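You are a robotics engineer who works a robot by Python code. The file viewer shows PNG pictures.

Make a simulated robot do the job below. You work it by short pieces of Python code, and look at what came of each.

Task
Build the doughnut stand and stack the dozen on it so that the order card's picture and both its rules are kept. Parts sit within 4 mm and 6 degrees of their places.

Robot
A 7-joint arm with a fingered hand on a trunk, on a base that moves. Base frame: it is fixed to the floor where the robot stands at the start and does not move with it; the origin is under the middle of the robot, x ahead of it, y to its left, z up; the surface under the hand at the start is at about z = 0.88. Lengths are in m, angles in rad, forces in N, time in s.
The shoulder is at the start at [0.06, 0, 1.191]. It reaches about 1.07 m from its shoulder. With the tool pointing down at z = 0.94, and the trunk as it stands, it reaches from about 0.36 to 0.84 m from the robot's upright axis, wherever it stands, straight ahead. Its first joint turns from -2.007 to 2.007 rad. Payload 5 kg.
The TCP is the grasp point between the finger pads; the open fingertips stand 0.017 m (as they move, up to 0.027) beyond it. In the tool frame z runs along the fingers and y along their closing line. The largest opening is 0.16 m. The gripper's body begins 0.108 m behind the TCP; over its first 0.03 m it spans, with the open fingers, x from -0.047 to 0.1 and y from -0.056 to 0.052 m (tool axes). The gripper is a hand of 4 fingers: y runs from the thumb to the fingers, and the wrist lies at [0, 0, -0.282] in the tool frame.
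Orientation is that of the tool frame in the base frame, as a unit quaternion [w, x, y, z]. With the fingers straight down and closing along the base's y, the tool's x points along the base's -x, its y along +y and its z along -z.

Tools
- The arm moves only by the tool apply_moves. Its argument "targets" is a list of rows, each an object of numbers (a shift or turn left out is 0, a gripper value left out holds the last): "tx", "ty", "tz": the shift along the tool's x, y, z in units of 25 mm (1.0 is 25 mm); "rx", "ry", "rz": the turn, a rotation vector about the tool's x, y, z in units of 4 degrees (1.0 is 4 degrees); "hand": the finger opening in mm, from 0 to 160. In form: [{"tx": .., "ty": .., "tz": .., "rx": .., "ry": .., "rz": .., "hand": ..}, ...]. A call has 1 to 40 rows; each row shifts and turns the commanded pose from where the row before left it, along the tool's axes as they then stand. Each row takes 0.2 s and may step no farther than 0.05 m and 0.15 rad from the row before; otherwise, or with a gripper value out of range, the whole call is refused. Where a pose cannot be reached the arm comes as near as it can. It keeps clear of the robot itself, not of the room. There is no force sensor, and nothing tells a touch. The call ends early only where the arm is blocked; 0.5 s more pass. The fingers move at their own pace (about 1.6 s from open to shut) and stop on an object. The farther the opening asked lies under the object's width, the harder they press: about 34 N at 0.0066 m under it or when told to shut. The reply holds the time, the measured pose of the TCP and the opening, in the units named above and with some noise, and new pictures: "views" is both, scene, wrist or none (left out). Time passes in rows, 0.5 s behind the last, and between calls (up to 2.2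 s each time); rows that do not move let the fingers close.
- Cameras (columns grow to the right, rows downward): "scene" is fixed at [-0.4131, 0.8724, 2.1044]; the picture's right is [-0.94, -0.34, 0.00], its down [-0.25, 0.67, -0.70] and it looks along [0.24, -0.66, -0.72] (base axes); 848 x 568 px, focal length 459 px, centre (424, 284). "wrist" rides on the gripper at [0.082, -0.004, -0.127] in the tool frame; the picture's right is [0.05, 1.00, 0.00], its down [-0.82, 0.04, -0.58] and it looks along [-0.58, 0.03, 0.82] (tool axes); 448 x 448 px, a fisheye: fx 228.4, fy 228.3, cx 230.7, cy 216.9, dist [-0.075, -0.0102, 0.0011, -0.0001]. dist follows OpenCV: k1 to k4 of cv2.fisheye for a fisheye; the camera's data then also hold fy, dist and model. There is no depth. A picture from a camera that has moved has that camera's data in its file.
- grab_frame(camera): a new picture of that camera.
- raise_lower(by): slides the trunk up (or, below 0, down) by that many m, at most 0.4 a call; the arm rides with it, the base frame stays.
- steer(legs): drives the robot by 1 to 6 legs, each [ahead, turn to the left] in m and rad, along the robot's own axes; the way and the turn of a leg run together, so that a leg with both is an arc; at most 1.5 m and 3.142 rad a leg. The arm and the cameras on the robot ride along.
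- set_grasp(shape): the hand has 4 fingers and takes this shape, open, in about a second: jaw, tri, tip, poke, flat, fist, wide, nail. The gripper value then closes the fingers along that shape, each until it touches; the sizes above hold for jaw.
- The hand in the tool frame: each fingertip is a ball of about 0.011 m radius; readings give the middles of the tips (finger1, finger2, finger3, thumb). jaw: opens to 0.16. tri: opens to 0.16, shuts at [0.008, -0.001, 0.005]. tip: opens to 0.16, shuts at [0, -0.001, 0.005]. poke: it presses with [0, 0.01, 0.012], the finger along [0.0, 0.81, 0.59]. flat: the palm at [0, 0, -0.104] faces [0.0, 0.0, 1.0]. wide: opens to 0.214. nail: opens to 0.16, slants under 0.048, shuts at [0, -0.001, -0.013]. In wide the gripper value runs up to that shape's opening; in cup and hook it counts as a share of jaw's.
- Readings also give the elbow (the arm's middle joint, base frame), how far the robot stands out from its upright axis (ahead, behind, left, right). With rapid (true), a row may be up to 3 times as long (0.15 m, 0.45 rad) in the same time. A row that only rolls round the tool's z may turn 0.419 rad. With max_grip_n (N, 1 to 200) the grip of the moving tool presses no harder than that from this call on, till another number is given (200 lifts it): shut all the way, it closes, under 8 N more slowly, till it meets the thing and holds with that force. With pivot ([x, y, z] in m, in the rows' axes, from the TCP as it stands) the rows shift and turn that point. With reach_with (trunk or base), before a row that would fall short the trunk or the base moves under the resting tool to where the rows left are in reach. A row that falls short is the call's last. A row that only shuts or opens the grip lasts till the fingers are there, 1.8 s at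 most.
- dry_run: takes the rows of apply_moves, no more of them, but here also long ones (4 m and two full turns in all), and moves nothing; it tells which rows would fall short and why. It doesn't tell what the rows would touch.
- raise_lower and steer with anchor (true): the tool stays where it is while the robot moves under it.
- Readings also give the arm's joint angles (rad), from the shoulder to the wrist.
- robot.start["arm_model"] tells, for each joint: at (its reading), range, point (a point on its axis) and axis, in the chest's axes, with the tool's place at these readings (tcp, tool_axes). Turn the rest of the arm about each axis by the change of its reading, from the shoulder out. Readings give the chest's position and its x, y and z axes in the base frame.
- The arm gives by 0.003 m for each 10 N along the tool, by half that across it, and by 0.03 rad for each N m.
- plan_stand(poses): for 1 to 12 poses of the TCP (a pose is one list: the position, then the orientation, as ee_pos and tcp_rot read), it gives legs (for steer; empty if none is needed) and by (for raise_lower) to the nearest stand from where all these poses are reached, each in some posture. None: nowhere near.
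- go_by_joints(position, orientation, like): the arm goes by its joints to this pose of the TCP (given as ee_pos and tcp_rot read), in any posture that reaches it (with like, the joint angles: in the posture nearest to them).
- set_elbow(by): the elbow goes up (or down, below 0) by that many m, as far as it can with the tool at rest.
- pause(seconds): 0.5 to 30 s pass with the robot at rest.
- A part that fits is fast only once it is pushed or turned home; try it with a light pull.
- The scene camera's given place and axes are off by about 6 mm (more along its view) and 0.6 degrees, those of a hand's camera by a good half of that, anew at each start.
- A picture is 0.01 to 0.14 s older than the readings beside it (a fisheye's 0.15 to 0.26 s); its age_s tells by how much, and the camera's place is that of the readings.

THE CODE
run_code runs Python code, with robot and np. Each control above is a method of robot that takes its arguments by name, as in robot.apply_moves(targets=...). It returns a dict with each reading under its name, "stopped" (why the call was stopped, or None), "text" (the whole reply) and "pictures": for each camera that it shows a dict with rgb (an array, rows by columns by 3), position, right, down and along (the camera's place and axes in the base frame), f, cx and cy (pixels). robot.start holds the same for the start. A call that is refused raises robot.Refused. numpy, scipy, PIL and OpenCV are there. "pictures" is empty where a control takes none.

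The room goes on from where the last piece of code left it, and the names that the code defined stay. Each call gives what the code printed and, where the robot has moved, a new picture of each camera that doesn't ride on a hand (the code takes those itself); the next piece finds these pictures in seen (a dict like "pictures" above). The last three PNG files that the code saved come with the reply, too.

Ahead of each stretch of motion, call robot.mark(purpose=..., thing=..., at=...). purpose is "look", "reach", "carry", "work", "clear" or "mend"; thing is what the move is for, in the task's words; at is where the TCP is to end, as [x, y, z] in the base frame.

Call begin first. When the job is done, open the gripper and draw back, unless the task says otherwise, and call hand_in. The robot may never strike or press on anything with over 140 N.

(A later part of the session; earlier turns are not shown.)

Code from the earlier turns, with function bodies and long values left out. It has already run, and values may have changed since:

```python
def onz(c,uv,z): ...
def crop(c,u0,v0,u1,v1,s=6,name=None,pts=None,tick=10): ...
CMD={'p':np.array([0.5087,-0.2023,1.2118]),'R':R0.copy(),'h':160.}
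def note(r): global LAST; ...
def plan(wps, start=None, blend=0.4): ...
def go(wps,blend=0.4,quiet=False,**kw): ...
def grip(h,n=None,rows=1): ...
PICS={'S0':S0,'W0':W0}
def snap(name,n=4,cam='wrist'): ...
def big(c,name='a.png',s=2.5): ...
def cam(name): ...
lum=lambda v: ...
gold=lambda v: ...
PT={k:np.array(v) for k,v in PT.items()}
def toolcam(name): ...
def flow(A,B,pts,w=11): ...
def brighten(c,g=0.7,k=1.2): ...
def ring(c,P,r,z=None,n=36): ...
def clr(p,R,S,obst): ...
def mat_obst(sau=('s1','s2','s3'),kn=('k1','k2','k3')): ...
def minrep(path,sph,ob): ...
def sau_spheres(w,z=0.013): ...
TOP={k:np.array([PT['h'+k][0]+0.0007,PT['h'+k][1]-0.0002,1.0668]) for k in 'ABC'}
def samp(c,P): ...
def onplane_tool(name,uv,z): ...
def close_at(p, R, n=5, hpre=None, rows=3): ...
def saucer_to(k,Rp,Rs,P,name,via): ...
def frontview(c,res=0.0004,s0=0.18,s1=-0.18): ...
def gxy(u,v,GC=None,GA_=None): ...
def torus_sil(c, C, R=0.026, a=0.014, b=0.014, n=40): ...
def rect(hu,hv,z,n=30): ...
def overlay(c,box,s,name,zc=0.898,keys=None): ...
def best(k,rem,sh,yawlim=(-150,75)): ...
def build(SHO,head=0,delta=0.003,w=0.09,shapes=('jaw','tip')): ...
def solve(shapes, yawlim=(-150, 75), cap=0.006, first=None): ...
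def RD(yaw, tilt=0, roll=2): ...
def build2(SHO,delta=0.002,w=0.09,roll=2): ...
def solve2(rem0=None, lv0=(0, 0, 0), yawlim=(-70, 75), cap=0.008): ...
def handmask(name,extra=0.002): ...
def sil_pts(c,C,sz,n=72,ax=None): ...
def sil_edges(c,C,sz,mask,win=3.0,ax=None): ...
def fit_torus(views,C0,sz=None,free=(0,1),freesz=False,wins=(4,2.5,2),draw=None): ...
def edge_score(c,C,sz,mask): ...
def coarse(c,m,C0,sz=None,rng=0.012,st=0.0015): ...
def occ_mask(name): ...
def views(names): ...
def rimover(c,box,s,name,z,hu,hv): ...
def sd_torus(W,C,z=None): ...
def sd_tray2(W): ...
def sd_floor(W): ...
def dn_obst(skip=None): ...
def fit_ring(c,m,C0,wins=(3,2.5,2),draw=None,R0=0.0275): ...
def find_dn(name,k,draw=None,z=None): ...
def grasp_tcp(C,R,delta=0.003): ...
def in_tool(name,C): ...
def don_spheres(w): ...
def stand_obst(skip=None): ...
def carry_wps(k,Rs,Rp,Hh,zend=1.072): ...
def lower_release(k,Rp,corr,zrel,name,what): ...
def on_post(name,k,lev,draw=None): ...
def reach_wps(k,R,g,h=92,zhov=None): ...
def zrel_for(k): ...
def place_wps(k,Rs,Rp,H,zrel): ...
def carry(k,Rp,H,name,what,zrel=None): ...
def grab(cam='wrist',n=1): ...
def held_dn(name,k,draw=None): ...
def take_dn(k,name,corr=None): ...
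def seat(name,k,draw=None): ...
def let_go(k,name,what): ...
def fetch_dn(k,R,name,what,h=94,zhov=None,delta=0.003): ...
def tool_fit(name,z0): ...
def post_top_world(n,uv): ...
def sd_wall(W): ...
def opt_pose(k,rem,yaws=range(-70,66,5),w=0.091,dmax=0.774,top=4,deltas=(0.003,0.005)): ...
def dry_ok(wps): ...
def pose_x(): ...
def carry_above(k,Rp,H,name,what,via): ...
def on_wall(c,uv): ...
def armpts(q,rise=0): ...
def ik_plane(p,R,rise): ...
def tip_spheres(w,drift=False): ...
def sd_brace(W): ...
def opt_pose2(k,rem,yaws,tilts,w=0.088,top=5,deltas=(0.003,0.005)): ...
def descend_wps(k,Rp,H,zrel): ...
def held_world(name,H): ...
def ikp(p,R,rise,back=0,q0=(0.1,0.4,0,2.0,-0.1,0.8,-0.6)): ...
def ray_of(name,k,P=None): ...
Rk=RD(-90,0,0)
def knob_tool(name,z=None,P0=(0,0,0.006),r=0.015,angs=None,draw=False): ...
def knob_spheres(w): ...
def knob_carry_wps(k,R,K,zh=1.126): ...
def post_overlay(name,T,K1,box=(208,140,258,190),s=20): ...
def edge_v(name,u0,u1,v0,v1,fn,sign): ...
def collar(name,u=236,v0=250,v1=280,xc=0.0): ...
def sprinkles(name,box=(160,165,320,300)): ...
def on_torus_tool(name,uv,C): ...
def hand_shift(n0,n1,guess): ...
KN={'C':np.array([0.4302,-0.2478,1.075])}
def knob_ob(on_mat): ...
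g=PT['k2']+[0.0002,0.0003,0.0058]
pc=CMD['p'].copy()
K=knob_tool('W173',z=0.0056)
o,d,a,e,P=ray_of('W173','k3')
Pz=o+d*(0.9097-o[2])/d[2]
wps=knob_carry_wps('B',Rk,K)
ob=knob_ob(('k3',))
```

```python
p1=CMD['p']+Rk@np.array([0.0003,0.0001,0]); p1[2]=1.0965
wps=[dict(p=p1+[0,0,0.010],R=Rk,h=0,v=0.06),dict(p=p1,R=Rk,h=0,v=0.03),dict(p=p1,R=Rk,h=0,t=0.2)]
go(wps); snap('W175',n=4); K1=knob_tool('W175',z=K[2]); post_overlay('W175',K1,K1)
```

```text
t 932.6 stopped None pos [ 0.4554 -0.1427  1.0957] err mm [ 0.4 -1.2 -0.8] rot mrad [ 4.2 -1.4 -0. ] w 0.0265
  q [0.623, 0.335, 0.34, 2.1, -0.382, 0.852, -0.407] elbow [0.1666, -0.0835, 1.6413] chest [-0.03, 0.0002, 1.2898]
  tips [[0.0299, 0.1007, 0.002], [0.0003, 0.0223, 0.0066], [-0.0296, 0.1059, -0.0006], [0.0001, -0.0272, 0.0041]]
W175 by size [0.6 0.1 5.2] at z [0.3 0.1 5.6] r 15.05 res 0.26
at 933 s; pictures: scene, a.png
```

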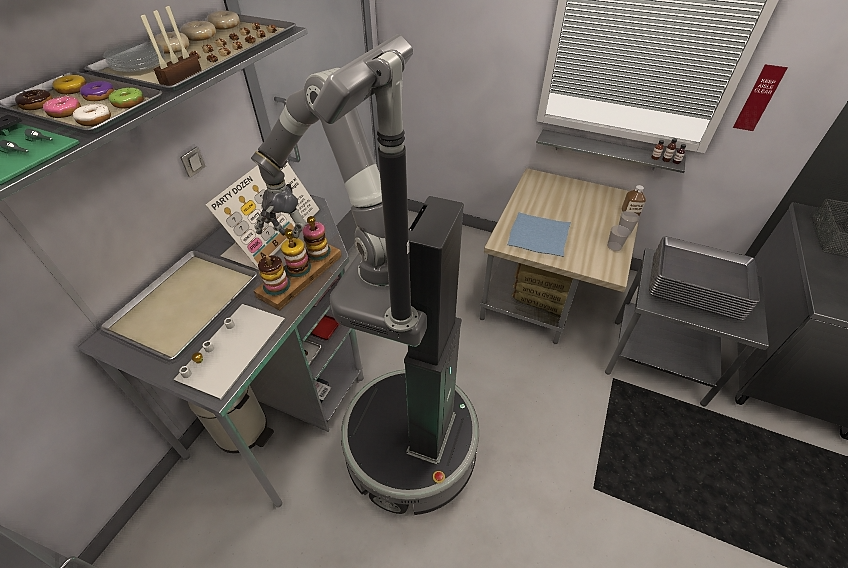

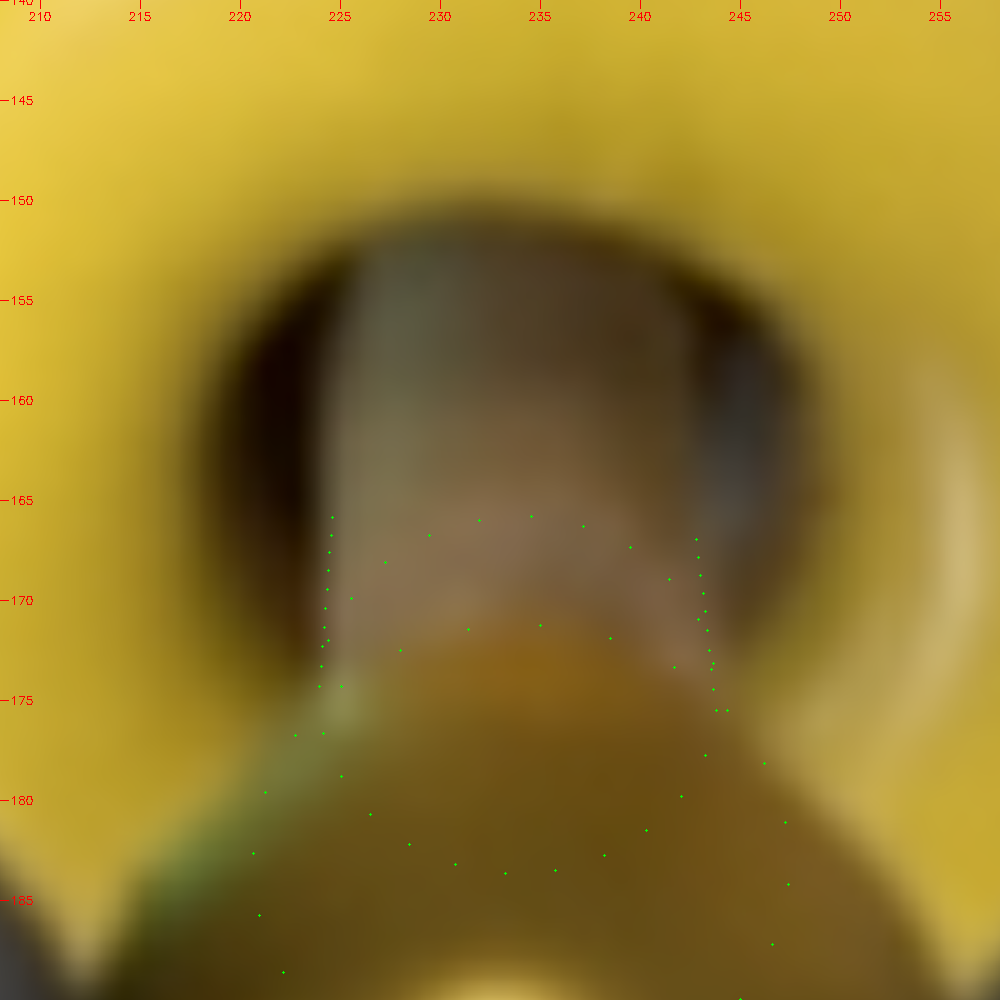

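```python
p2=CMD['p']+[0,0.0003,-0.0150]
wps=[dict(p=p2,R=Rk,h=0,v=0.02),dict(p=p2,R=Rk,h=0,t=0.2)]
go(wps); snap('W176',n=4); K2=knob_tool('W176',z=K[2])
post_overlay('W176',K1,K2,box=(190,130,280,230),s=10)
```

```text
t 934.4 stopped None pos [ 0.4548 -0.1416  1.0821] err mm [-0.2 -0.4  0.6] rot mrad [ 4.2 -1.4 -0. ] w 0.0265
  q [0.614, 0.361, 0.33, 2.108, -0.386, 0.81, -0.382] elbow [0.1753, -0.0906, 1.6394] chest [-0.0303, 0.0002, 1.2898]
  tips [[0.0299, 0.1007, 0.002], [0.0003, 0.0223, 0.0066], [-0.0296, 0.1059, -0.0006], [0.0001, -0.0263, 0.0034]]
W176 by size [-0.1  0.2  5.3] at z [-0.3  0.2  5.6] r 15.03 res 0.27
at 934 s; pictures: scene, a.png
```

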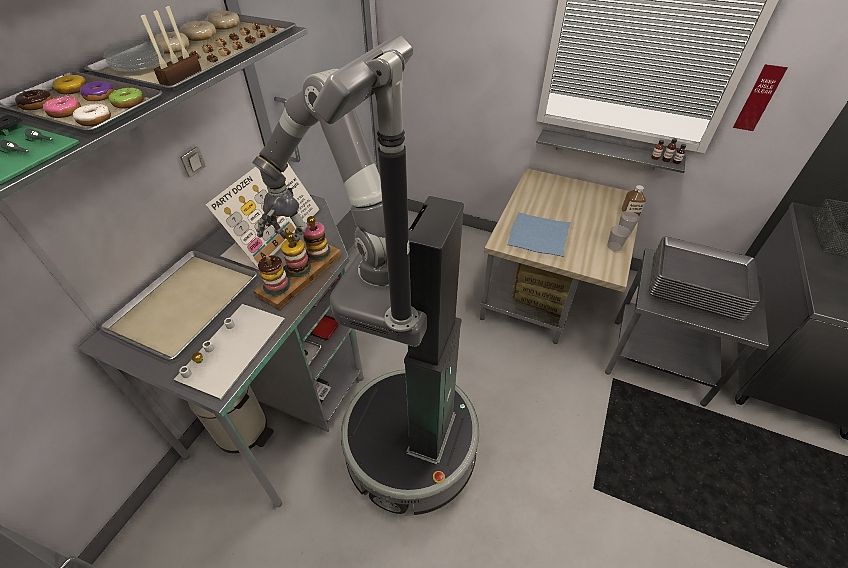

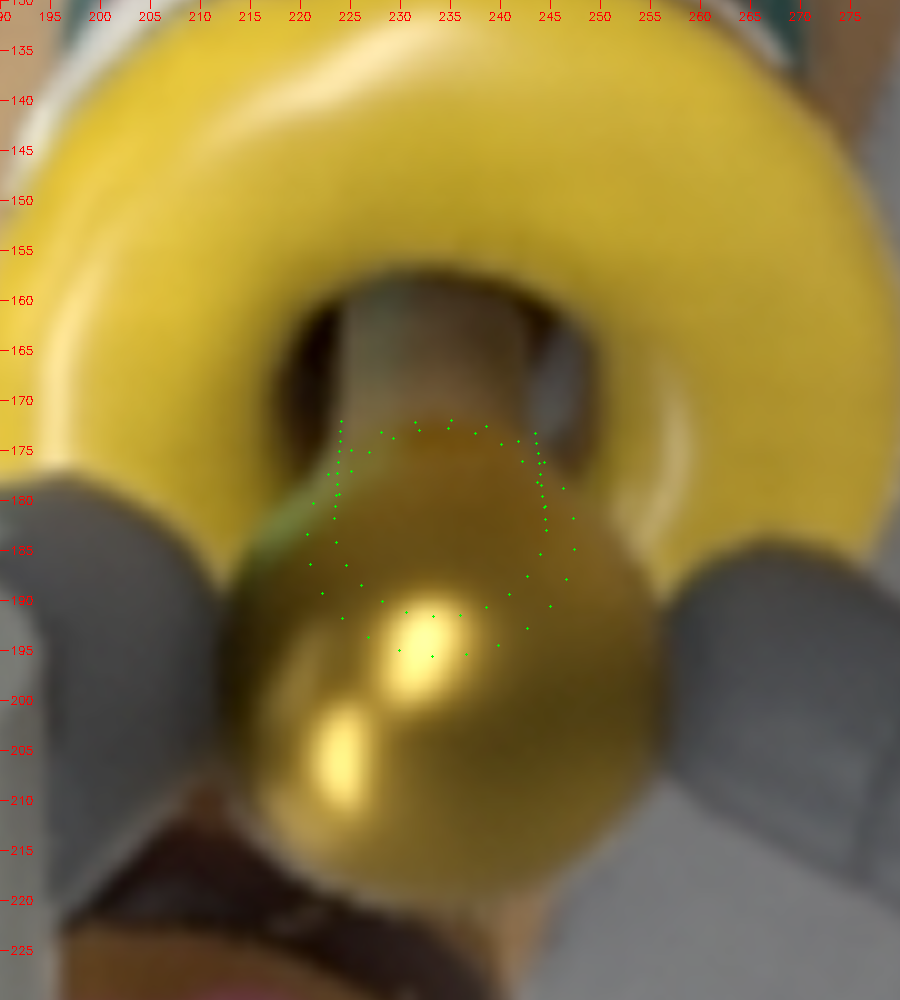

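```python
p3=np.r_[CMD['p'][:2],0.9945]
st=dict(CMD); st['h']=116
wps=[dict(p=p3+[0,0,0.015],R=Rk,h=116,v=0.11),dict(p=p3,R=Rk,h=116,v=0.05),dict(p=p3,R=Rk,h=116,t=0.2)]
ob=knob_ob(('k3',))
minrep(plan(wps+[dict(p=p3-[0,0,0.018])],start=st),tip_spheres,ob)
robot.mark(purpose='work',thing='knob on post B',at=[float(p3[0]),float(p3[1]),0.977])
grip(116)
go(wps); snap('W177',n=4); big(brighten(PICS['W177'],0.8,1.05),'b.png',2); crop(brighten(PICS['W177'],0.7,1.1),180,215,290,345,s=8,name='a.png')
```

```text
9 rows; {'stB': (4, 8), 'pB': (16, 8), 'pA': (20, 8), 'stA': (33, 8), 'sauB': (39, 8), 'brace': (46, 3), 'board': (47, 8)}
t 936.7 stopped None pos [ 0.4545 -0.1411  1.0799] err mm [-0.5  0.1 -1.6] rot mrad [ 4.2 -1.4 -0. ] w 0.1156
  q [0.614, 0.365, 0.33, 2.108, -0.386, 0.808, -0.38] elbow [0.1781, -0.0899, 1.637] chest [-0.0301, 0.0002, 1.2898]
  tips [[0.0302, 0.1242, -0.0135], [0.0, 0.0686, 0.0059], [-0.0295, 0.1186, -0.0101], [0.0001, -0.0709, 0.0039]]
t 938.6 stopped None pos [ 0.4548 -0.1412  0.9938] err mm [-0.2 -0.  -0.7] rot mrad [ 4.2 -1.4 -0. ] w 0.1156
  q [0.545, 0.545, 0.255, 2.126, -0.415, 0.579, -0.239] elbow [0.2325, -0.1149, 1.5994] chest [-0.0302, 0.0002, 1.2899]
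  tips [[0.0302, 0.1242, -0.0135], [0.0, 0.0686, 0.0059], [-0.0308, 0.1254, -0.015], [0.0001, -0.0709, 0.0039]]
at 939 s; pictures: scene, b.png, a.png
```

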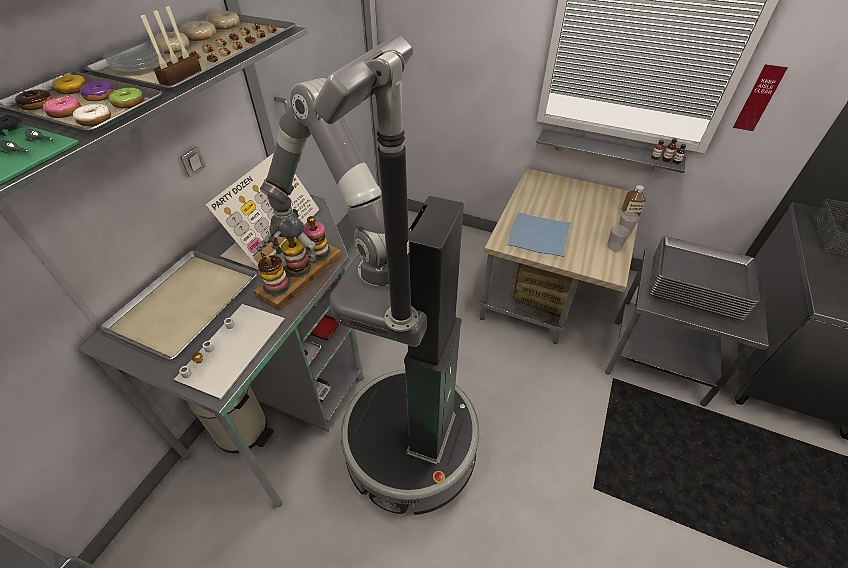

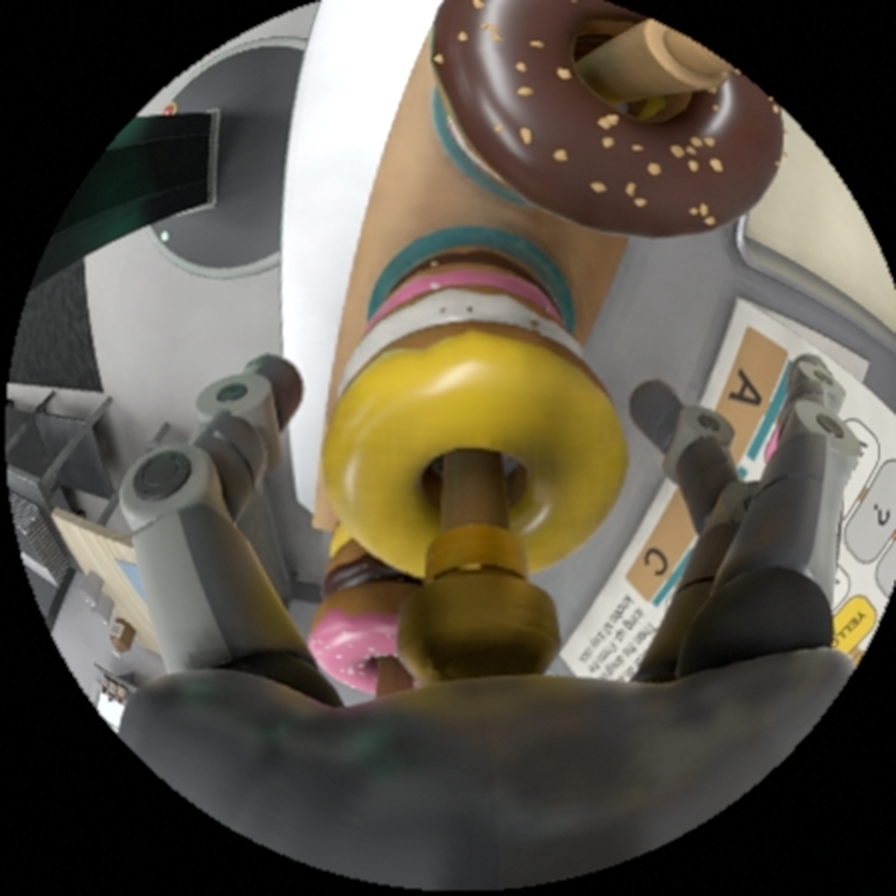

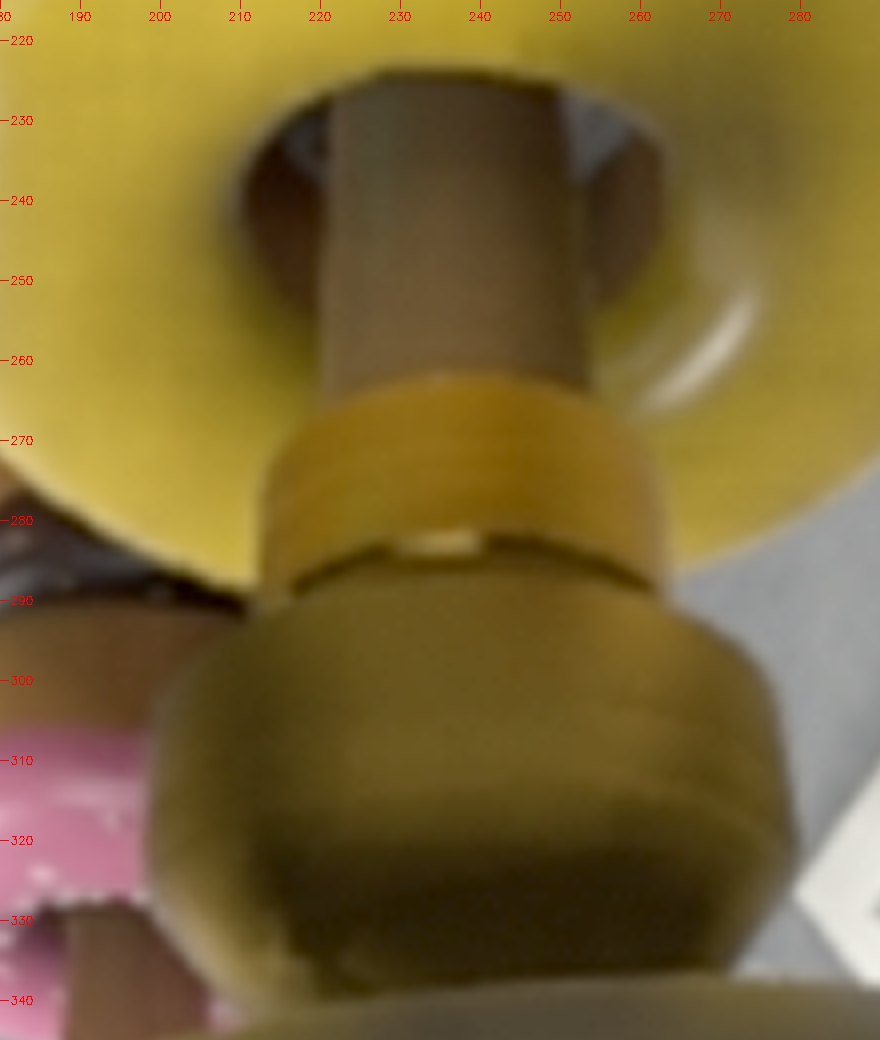

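```python
collar('W177',u=238,v0=245,v1=280)
p4=np.r_[CMD['p'][:2],0.968]
go([dict(p=np.r_[CMD['p'][:2],0.984],R=Rk,h=116,v=0.03),dict(p=p4,R=Rk,h=116,v=0.018),dict(p=p4,R=Rk,h=116,t=0.1)])
snap('W178',n=3); collar('W178',u=238,v0=275,v1=308)
crop(brighten(PICS['W178'],0.7,1.1),180,215,290,345,s=8,name='a.png')
```

```text
W177 collar edge v 262.04 tool [ 10.    0.4 -62.8] world z 1.0566
t 940.4 stopped None pos [ 0.4559 -0.1428  0.9769] err mm [ 0.9 -1.6  8.9] rot mrad [-1.4 -9.9 -0. ] w 0.1156
  q [0.527, 0.585, 0.234, 2.119, -0.421, 0.534, -0.213] elbow [0.2485, -0.1142, 1.5901] chest [-0.0328, 0.0003, 1.291]
  tips [[0.0302, 0.1242, -0.0135], [0.0, 0.0686, 0.0059], [-0.0308, 0.1254, -0.015], [0.0001, -0.0709, 0.0039]]
W178 collar edge v 291.7 tool [ 10.    0.1 -77.9] world z 1.0548
at 940 s; pictures: scene, a.png
```

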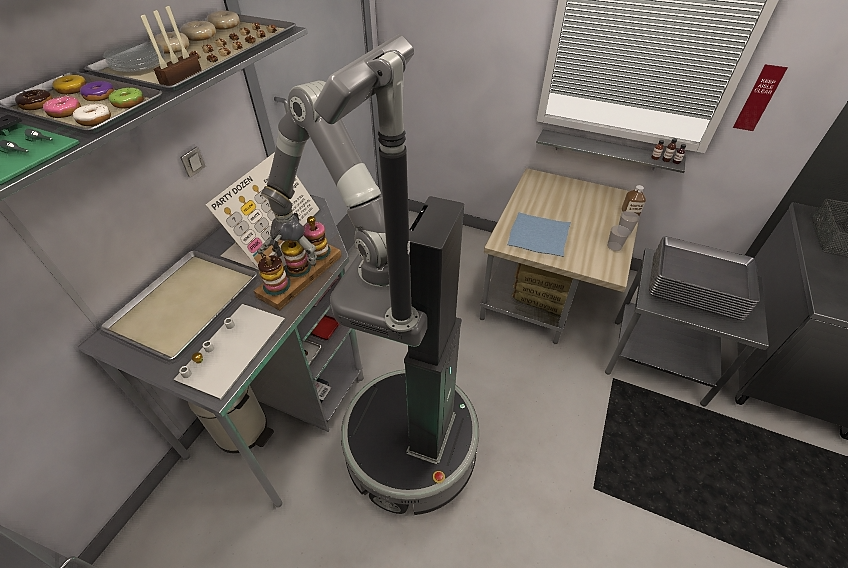

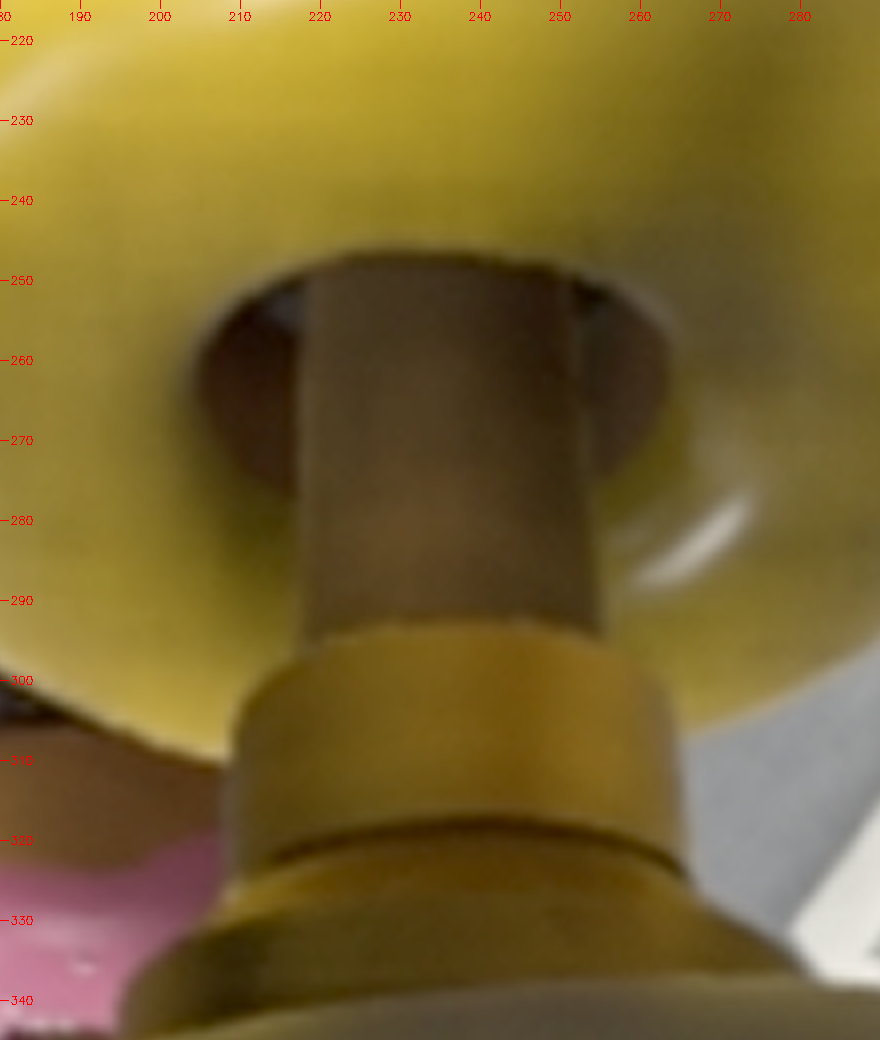

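```python
p8=np.r_[CMD['p'][:2],0.9945]
robot.mark(purpose='clear',thing='knob on post B',at=[float(p8[0]),float(p8[1]),1.11])
go([dict(p=p8,R=Rk,h=116,v=0.05),dict(p=p8,R=Rk,h=116,t=0.2)])
snap('W179',n=4); collar('W179',u=238,v0=245,v1=280)
crop(brighten(PICS['W179'],0.7,1.1),180,215,290,345,s=8,name='a.png')
for n in ('W177','W179','W161','W166'):
    print(n,'hole edge',round(edge_v(n,228,238,215,235,lum,-1),2),'collar',round(edge_v(n,233,241,250,275,gold,1),2),'groove',round(edge_v(n,245,250,275,292,lum,-1),2))
```

```text
t 941.8 stopped None pos [ 0.4541 -0.1419  0.9954] err mm [-0.9 -0.7  0.9] rot mrad [ 4.2 -4.2 -0. ] w 0.1156
  q [0.543, 0.543, 0.251, 2.126, -0.412, 0.579, -0.244] elbow [0.2351, -0.112, 1.6008] chest [-0.0303, -0.0001, 1.291]
  tips [[0.0302, 0.1242, -0.0135], [0.0, 0.0686, 0.0059], [-0.0308, 0.1254, -0.015], [0.0001, -0.0709, 0.0039]]
W179 collar edge v 261.79 tool [ 10.    0.4 -62.7] world z 1.0581
W177 hole edge 223.23 collar 262.15 groove 282.05
W179 hole edge 223.17 collar 261.85 groove 282.28
W161 hole edge 223.92 collar 264.49 groove 283.99
W166 hole edge 224.96 collar 262.65 groove 283.04
at 942 s; pictures: scene, a.png
```

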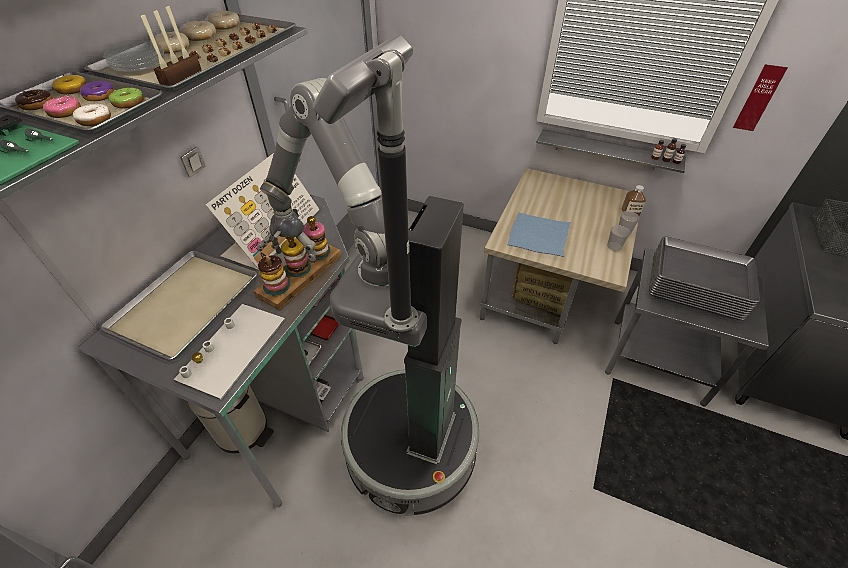

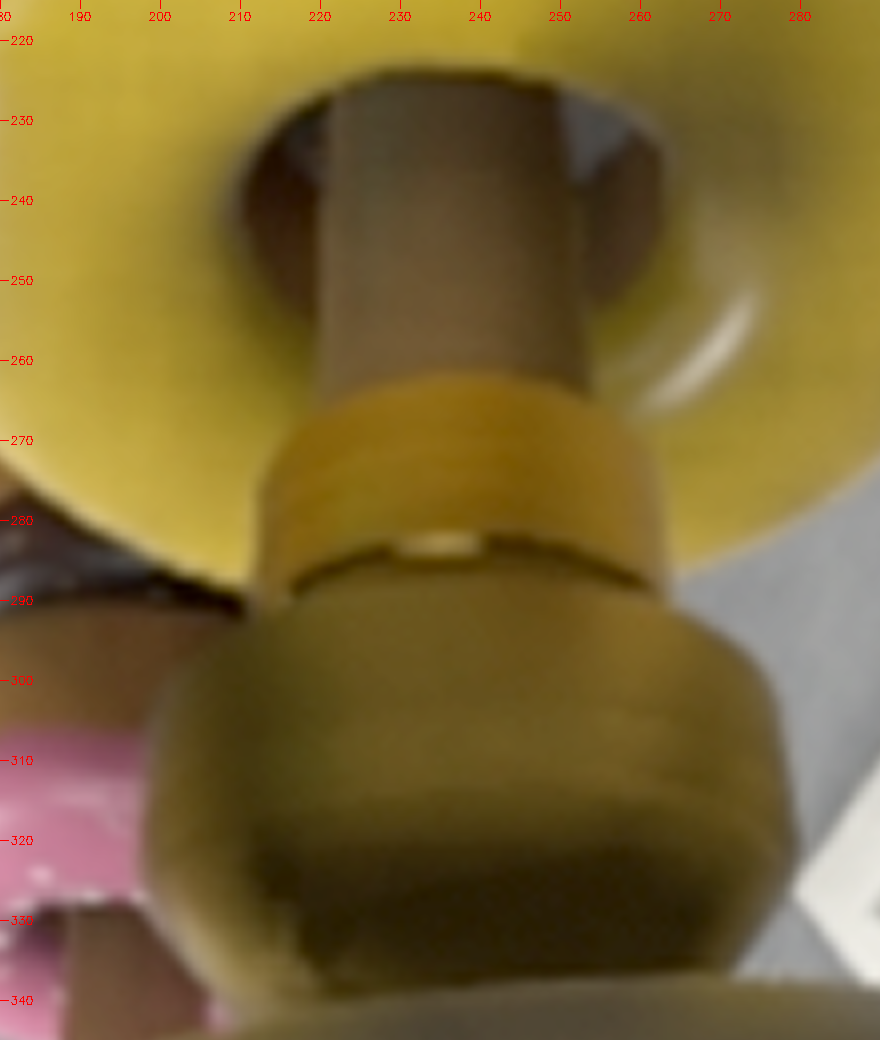

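```python
KN['B']=np.array([0.4549,-0.1412,1.0755])
Rt_=RD(-90,36,0)
gp=KN['B']-Rt_@np.array([-0.0003,-0.0004,0.0055])+[0,0.0003,0.0012]
pc=CMD['p'].copy()
wps=[dict(p=np.r_[pc[:2],1.035],R=RD(-90,6,0),h=116,v=0.1),dict(p=np.r_[gp[:2],1.066],R=RD(-90,22,0),h=116,v=0.08,w=0.55),
     dict(p=gp+[0,0,-0.004],R=RD(-90,28,0),h=116,v=0.04,w=0.5),dict(p=gp+[0,0,-0.004],R=RD(-90,28,0),h=42),dict(p=gp,R=Rt_,h=42,w=0.4),dict(p=gp,R=Rt_,h=42,t=0.7)]
ob=knob_ob(('k3',))
minrep(plan(wps),tip_spheres,ob); print([(round(float(p[2]),3),h) for p,_,h in plan(wps)])
if dry_ok(wps):
    robot.mark(purpose='work',thing='knob on post B (light pull check)',at=gp.tolist())
    go(wps); snap('W180',n=3); crop(brighten(PICS['W180'],0.7,1.1),180,135,290,235,s=9,name='a.png'); knob_tool('W180',z=0.0055)
```

```text
14 rows; {'knB': (5, 8), 'pB': (13, 6), 'stB': (15, 0), 'pA': (40, 0), 'stA': (42, 0), 'brace': (46, 0), 'knC': (60, 0)}
[(0.999, 116.0), (1.013, 116.0), (1.03, 116.0), (1.044, 116.0), (1.056, 116.0), (1.066, 116.0), (1.074, 42.0), (1.078, 42.0), (1.08, 42.0), (1.081, 42.0), (1.081, 42.0), (1.081, 42.0), (1.081, 42.0), (1.081, 42.0)]
every row is in reach
fingertips at the last pose, as now bent (base frame): [[0.579, -0.106, 1.074], [0.524, -0.142, 1.075], [0.58, -0.154, 1.109], [0.384, -0.141, 1.076]]
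t 945.1 stopped None pos [ 0.4544 -0.1382  1.0801] err mm [-0.9 -0.8 -0.9] rot mrad [0.  1.8 0.9] w 0.042
  q [-0.113, 0.421, -0.054, 2.194, -1.154, 0.941, 0.545] elbow [0.2225, 0.0215, 1.6284] chest [-0.0303, -0.0001, 1.2909]
  tips [[0.0298, 0.1195, -0.0092], [-0.0005, 0.0276, 0.006], [-0.0303, 0.121, -0.0114], [-0.0001, -0.0349, 0.0046]]
W180 by size [-5.2  1.  13.4] at z [-0.5  0.6  5.5] r 14.16 res 0.63
at 945 s; pictures: scene, a.png
```

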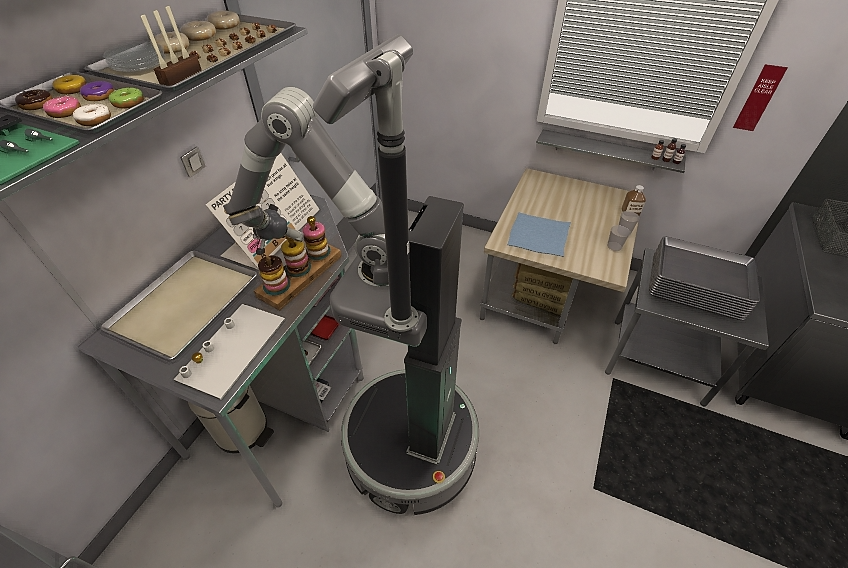

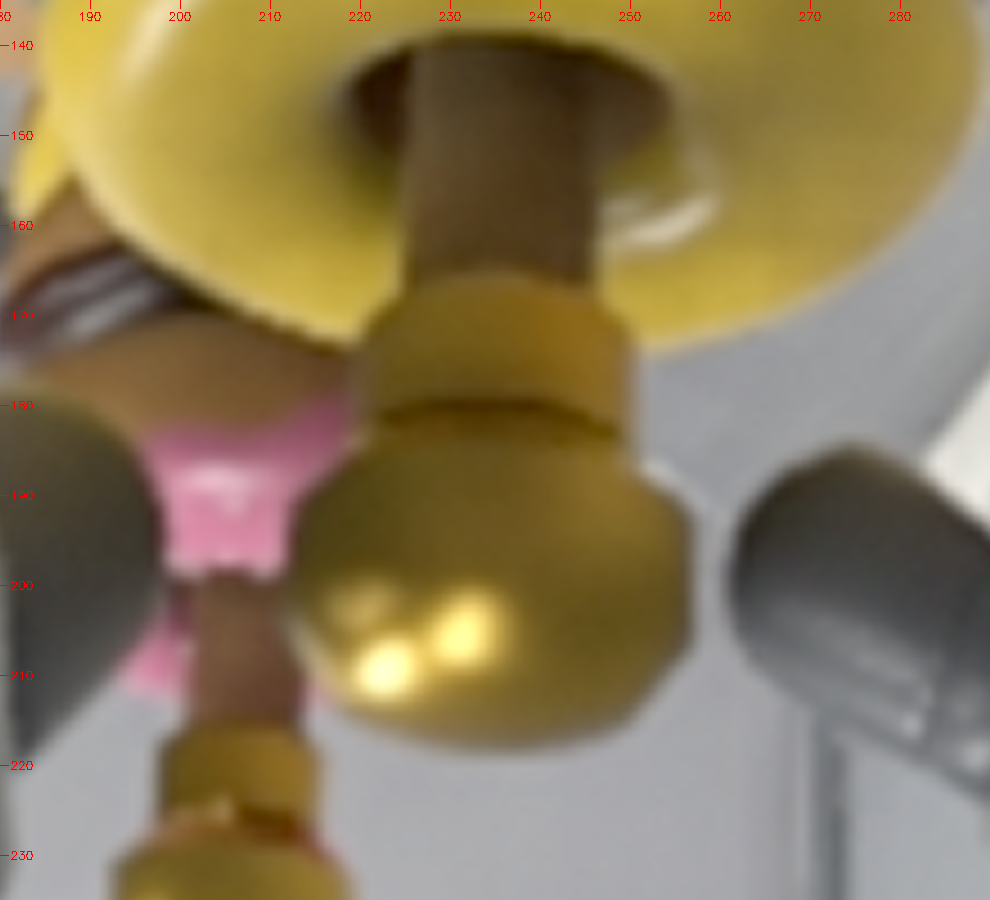

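```python
grip(0,2,rows=3); snap('W181',n=4)
pl=CMD['p']+[0,0,0.0038]
go([dict(p=pl,R=Rt_,h=0,v=0.012),dict(p=pl,R=Rt_,h=0,t=0.3)],blend=0.2)
snap('W182',n=4)
crop(brighten(PICS['W181'],0.6,1.2),200,130,275,225,s=10,name='a.png'); crop(brighten(PICS['W182'],0.6,1.2),200,130,275,225,s=10,name='b.png')
for n in ('W181','W182'): print(n,'hole edge',round(edge_v(n,230,240,128,148,lum,-1),2),'collar',round(edge_v(n,231,239,158,172,gold,1),2)); print(np.round(lum(PICS[n]['rgb'][152:170,230:241].astype(float)).mean(1)))
```

```text
t 946.8 stopped None pos [ 0.4545 -0.1382  1.0801] err mm [-0.8 -0.8 -0.9] rot mrad [0.  1.8 0.9] w 0.0287
  q [-0.113, 0.421, -0.054, 2.194, -1.154, 0.939, 0.546] elbow [0.2225, 0.0215, 1.6284] chest [-0.0302, 0.0, 1.2909]
  tips [[0.0295, 0.1185, -0.0101], [0.0002, 0.0229, 0.0073], [-0.031, 0.1163, -0.0085], [0.0005, -0.0293, 0.0037]]
t 947.9 stopped None pos [ 0.4543 -0.1385  1.0834] err mm [-1.  -1.1 -1.4] rot mrad [0.  1.8 0.9] w 0.0287
  q [-0.113, 0.412, -0.054, 2.192, -1.148, 0.948, 0.534] elbow [0.2214, 0.0199, 1.6306] chest [-0.0303, -0.0001, 1.2909]
  tips [[0.0299, 0.1175, -0.0077], [0.0002, 0.0229, 0.0073], [-0.031, 0.1163, -0.0085], [0.0005, -0.0293, 0.0037]]
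W181 hole edge 138.38 collar 166.33
[29. 30. 30. 30. 30. 30. 30. 31. 31. 31. 31. 31. 33. 38. 46. 51. 52. 51.]
W182 hole edge 134.75 collar 166.04
[31. 31. 32. 32. 32. 33. 33. 34. 34. 34. 33. 32. 33. 36. 40. 43. 44. 43.]
at 948 s; pictures: scene, a.png, b.png
```

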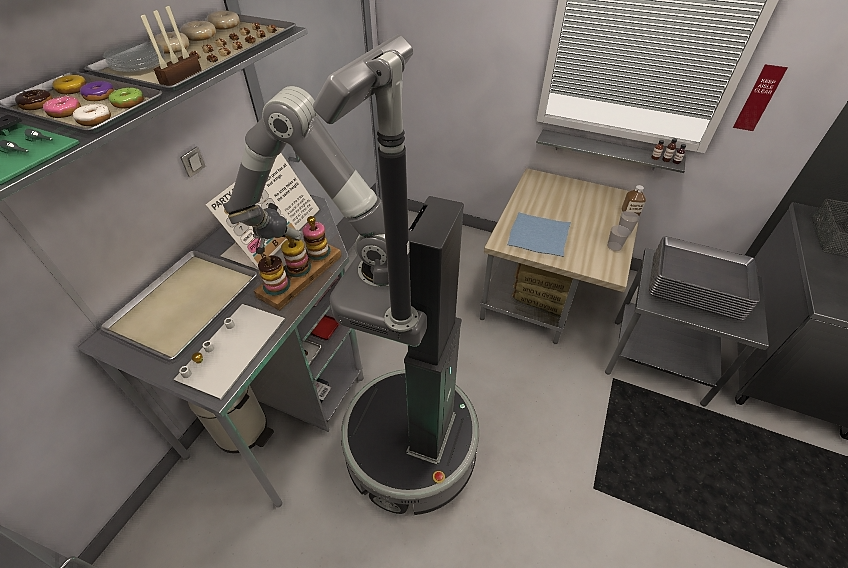

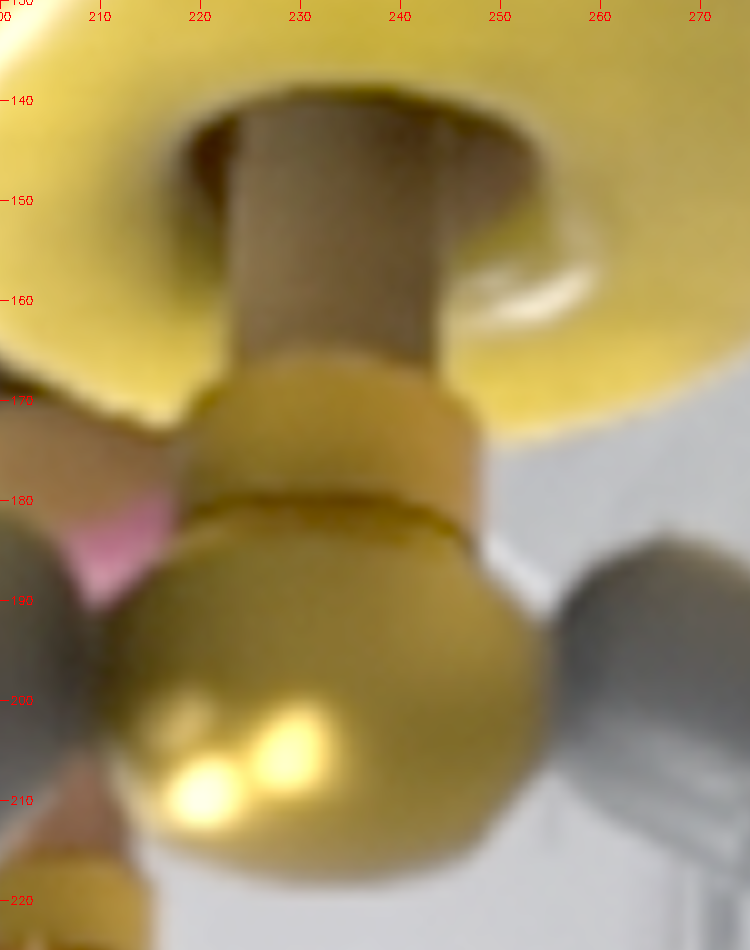

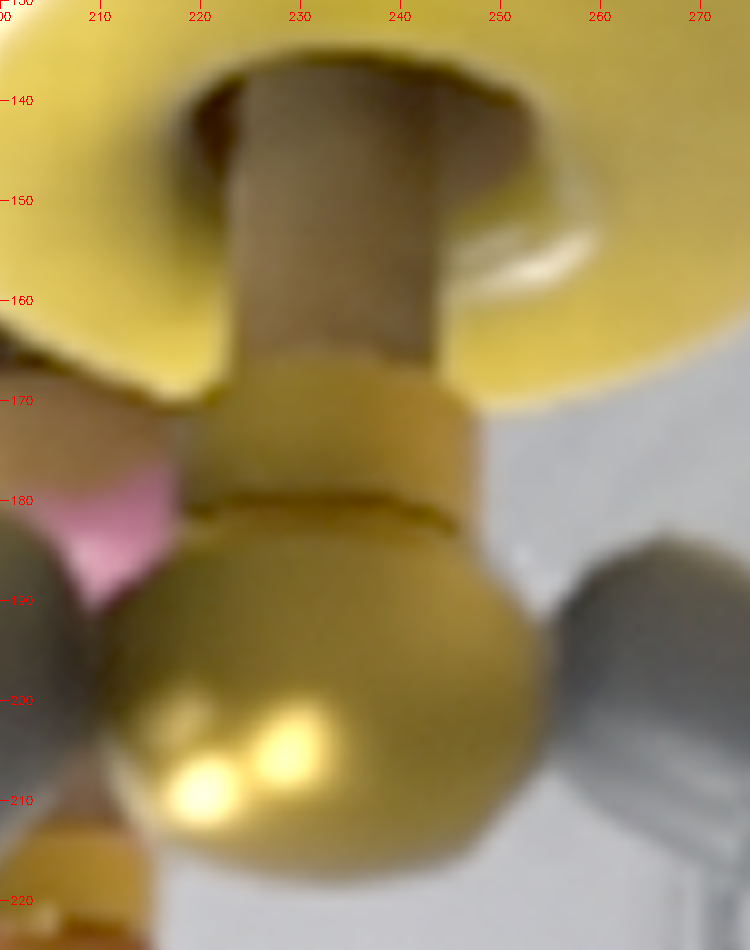

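```python
pd=CMD['p']+[0.0012,0,-0.0048]
go([dict(p=pd,R=Rt_,h=0,v=0.014),dict(p=pd,R=Rt_,h=0,t=0.1)],blend=0.2)
robot.mark(purpose='clear',thing='knob on post B',at=pd.tolist())
grip(44); snap('W183',n=4)
crop(brighten(PICS['W183'],0.7,1.1),180,135,290,235,s=9,name='a.png')
for n in ('W180','W183'): print(n,'hole edge',round(edge_v(n,230,240,128,148,lum,-1),2),'collar',round(edge_v(n,231,239,158,172,gold,1),2))
print(flow(PICS['W180'],PICS['W183'],[(219,147),(254,148),(253,160),(232,205),(223,209),(205,217)]))
```

```text
t 949.0 stopped None pos [ 0.4565 -0.1384  1.0796] err mm [ 0.  -1.  -0.4] rot mrad [0.  1.8 0.9] w 0.0289
  q [-0.115, 0.424, -0.056, 2.189, -1.154, 0.941, 0.546] elbow [0.2207, 0.0176, 1.6279] chest [-0.0303, 0.0, 1.291]
  tips [[0.0299, 0.1175, -0.0077], [0.0002, 0.0229, 0.0073], [-0.031, 0.1163, -0.0085], [-0.0001, -0.0276, 0.0047]]
t 950.5 stopped None pos [ 0.4564 -0.1384  1.0792] err mm [-0.1 -1.  -0.8] rot mrad [0.  1.8 0.9] w 0.0433
  q [-0.115, 0.424, -0.056, 2.189, -1.152, 0.939, 0.546] elbow [0.2248, 0.0203, 1.6258] chest [-0.0302, 0.0, 1.2909]
  tips [[0.0295, 0.1235, -0.0136], [-0.0003, 0.0315, 0.0073], [-0.0297, 0.1223, -0.0117], [0.0001, -0.0336, 0.0033]]
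W180 hole edge 138.39 collar 167.16
W183 hole edge 139.81 collar 167.98
[[-2.1575  1.5895]
 [-2.0422  1.1188]
 [-1.8203  1.2912]
 [-2.1679  1.6575]
 [-1.9549  1.541 ]
 [-1.407   1.4641]]
at 951 s; pictures: scene, a.png
```

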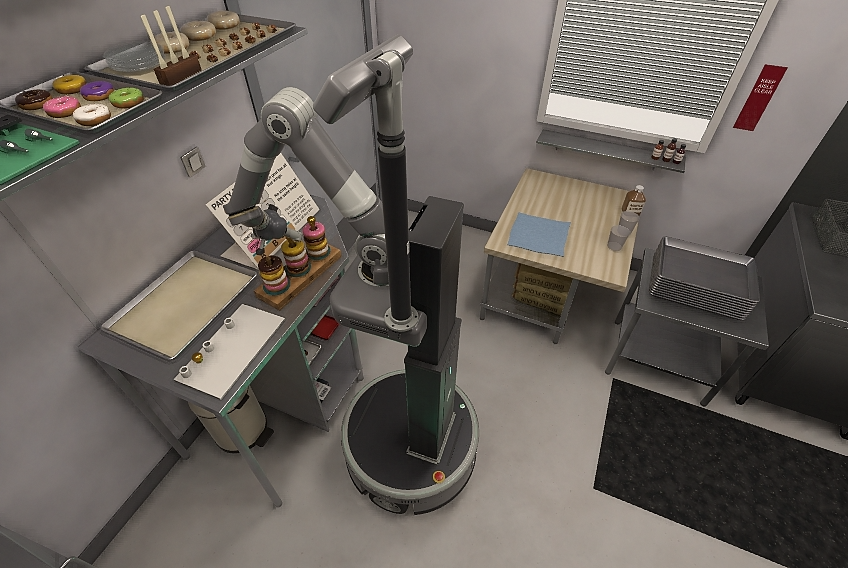

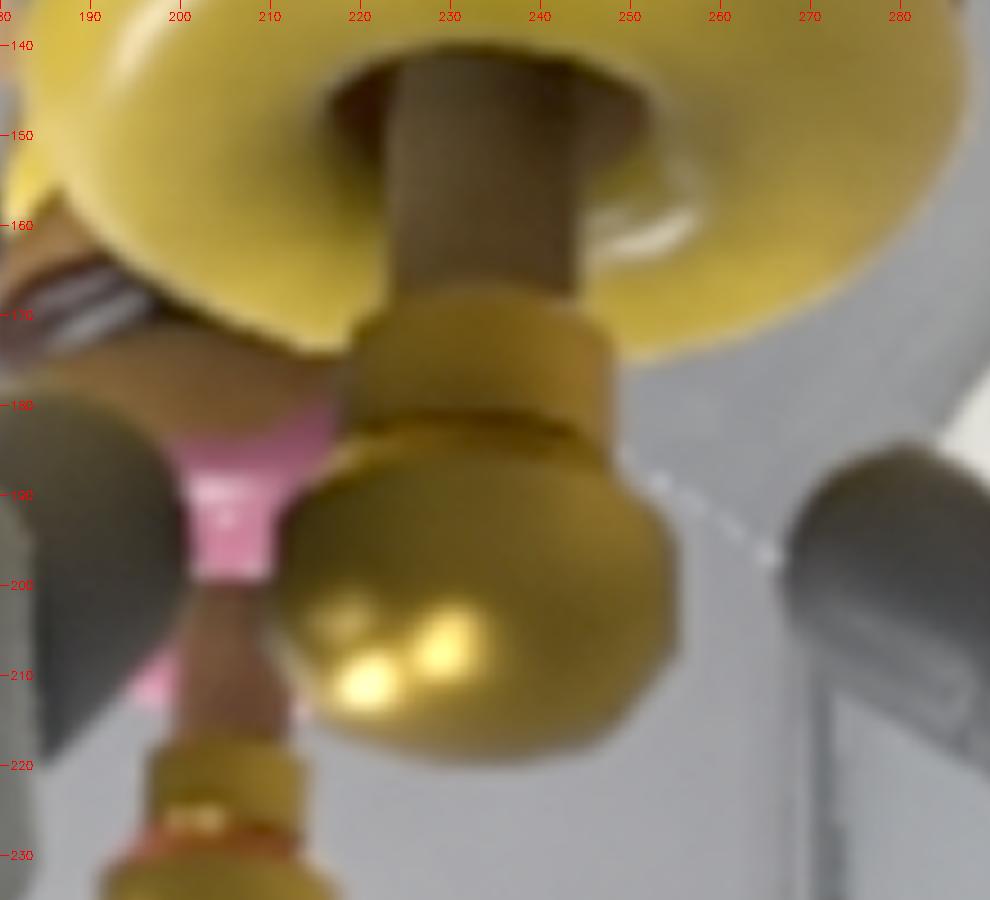

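```python
Rk3=RD(-90,0,2)
g=PT['k3']-Rk3@np.array([-0.0002,-0.0004,0.0058])
pc=CMD['p'].copy()
wps=[dict(p=pc+[0,0.014,0.030],R=RD(-90,33,0),h=44,v=0.12),
     dict(p=np.array([0.485,-0.05,1.12]),R=RD(-90,22,0),h=44,v=0.22),
     dict(p=np.array([0.53,0.10,1.09]),R=RD(-90,8,1),h=44,v=0.235),
     dict(p=g+[-0.002,-0.012,0.065],R=Rk3,h=44,v=0.235),dict(p=g+[0,0,0.022],R=Rk3,h=44,v=0.12),dict(p=g,R=Rk3,h=44,v=0.05),dict(p=g,R=Rk3,h=44,t=0.3)]
ob=knob_ob(('k3',))
minrep(plan(wps),tip_spheres,ob); print({q:round(v*1000,1) for q,v in clr(g,Rk3,tip_spheres(0.029,True),ob).items() if v<0.02})
if dry_ok(wps):
    robot.mark(purpose='reach',thing='knob',at=g.tolist())
    go(wps); snap('W184',n=4); big(PICS['W184'],'b.png',2); crop(PICS['W184'],170,140,300,250,s=8,name='a.png')
    K=knob_tool('W184',z=0.0056)
```

```text
20 rows; {'knB': (6, 0), 'k3': (7, 18), 'floor': (15, 18), 'pB': (16, 0), 'tray': (22, 18), 'pA': (32, 4), 'stB': (32, 0)}
{'tray': 8.2, 'floor': 15.6, 'k3': -0.1}
every row is in reach
fingertips at the last pose, as now bent (base frame): [[0.679, 0.344, 0.934], [0.588, 0.314, 0.91], [0.677, 0.284, 0.932], [0.522, 0.314, 0.91]]
t 954.7 stopped None pos [0.5559 0.316  0.9168] err mm [-0.1  1.3  1.3] rot mrad [-1.4 -0.5 -2.9] w 0.0442
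  q [-0.384, 0.958, 0.234, 1.552, -0.55, 0.75, 0.607] elbow [0.3401, 0.1354, 1.4809] chest [-0.0316, 0.001, 1.2911]
  tips [[0.0301, 0.1247, -0.0151], [-0.0003, 0.0315, 0.0073], [-0.0297, 0.1223, -0.0117], [-0.001, -0.0346, 0.0035]]
W184 by size [-0.5 -0.6  5.9] at z [-0.4 -0.6  5.6] r 14.97 res 0.17
at 955 s; pictures: scene, b.png, a.png
```

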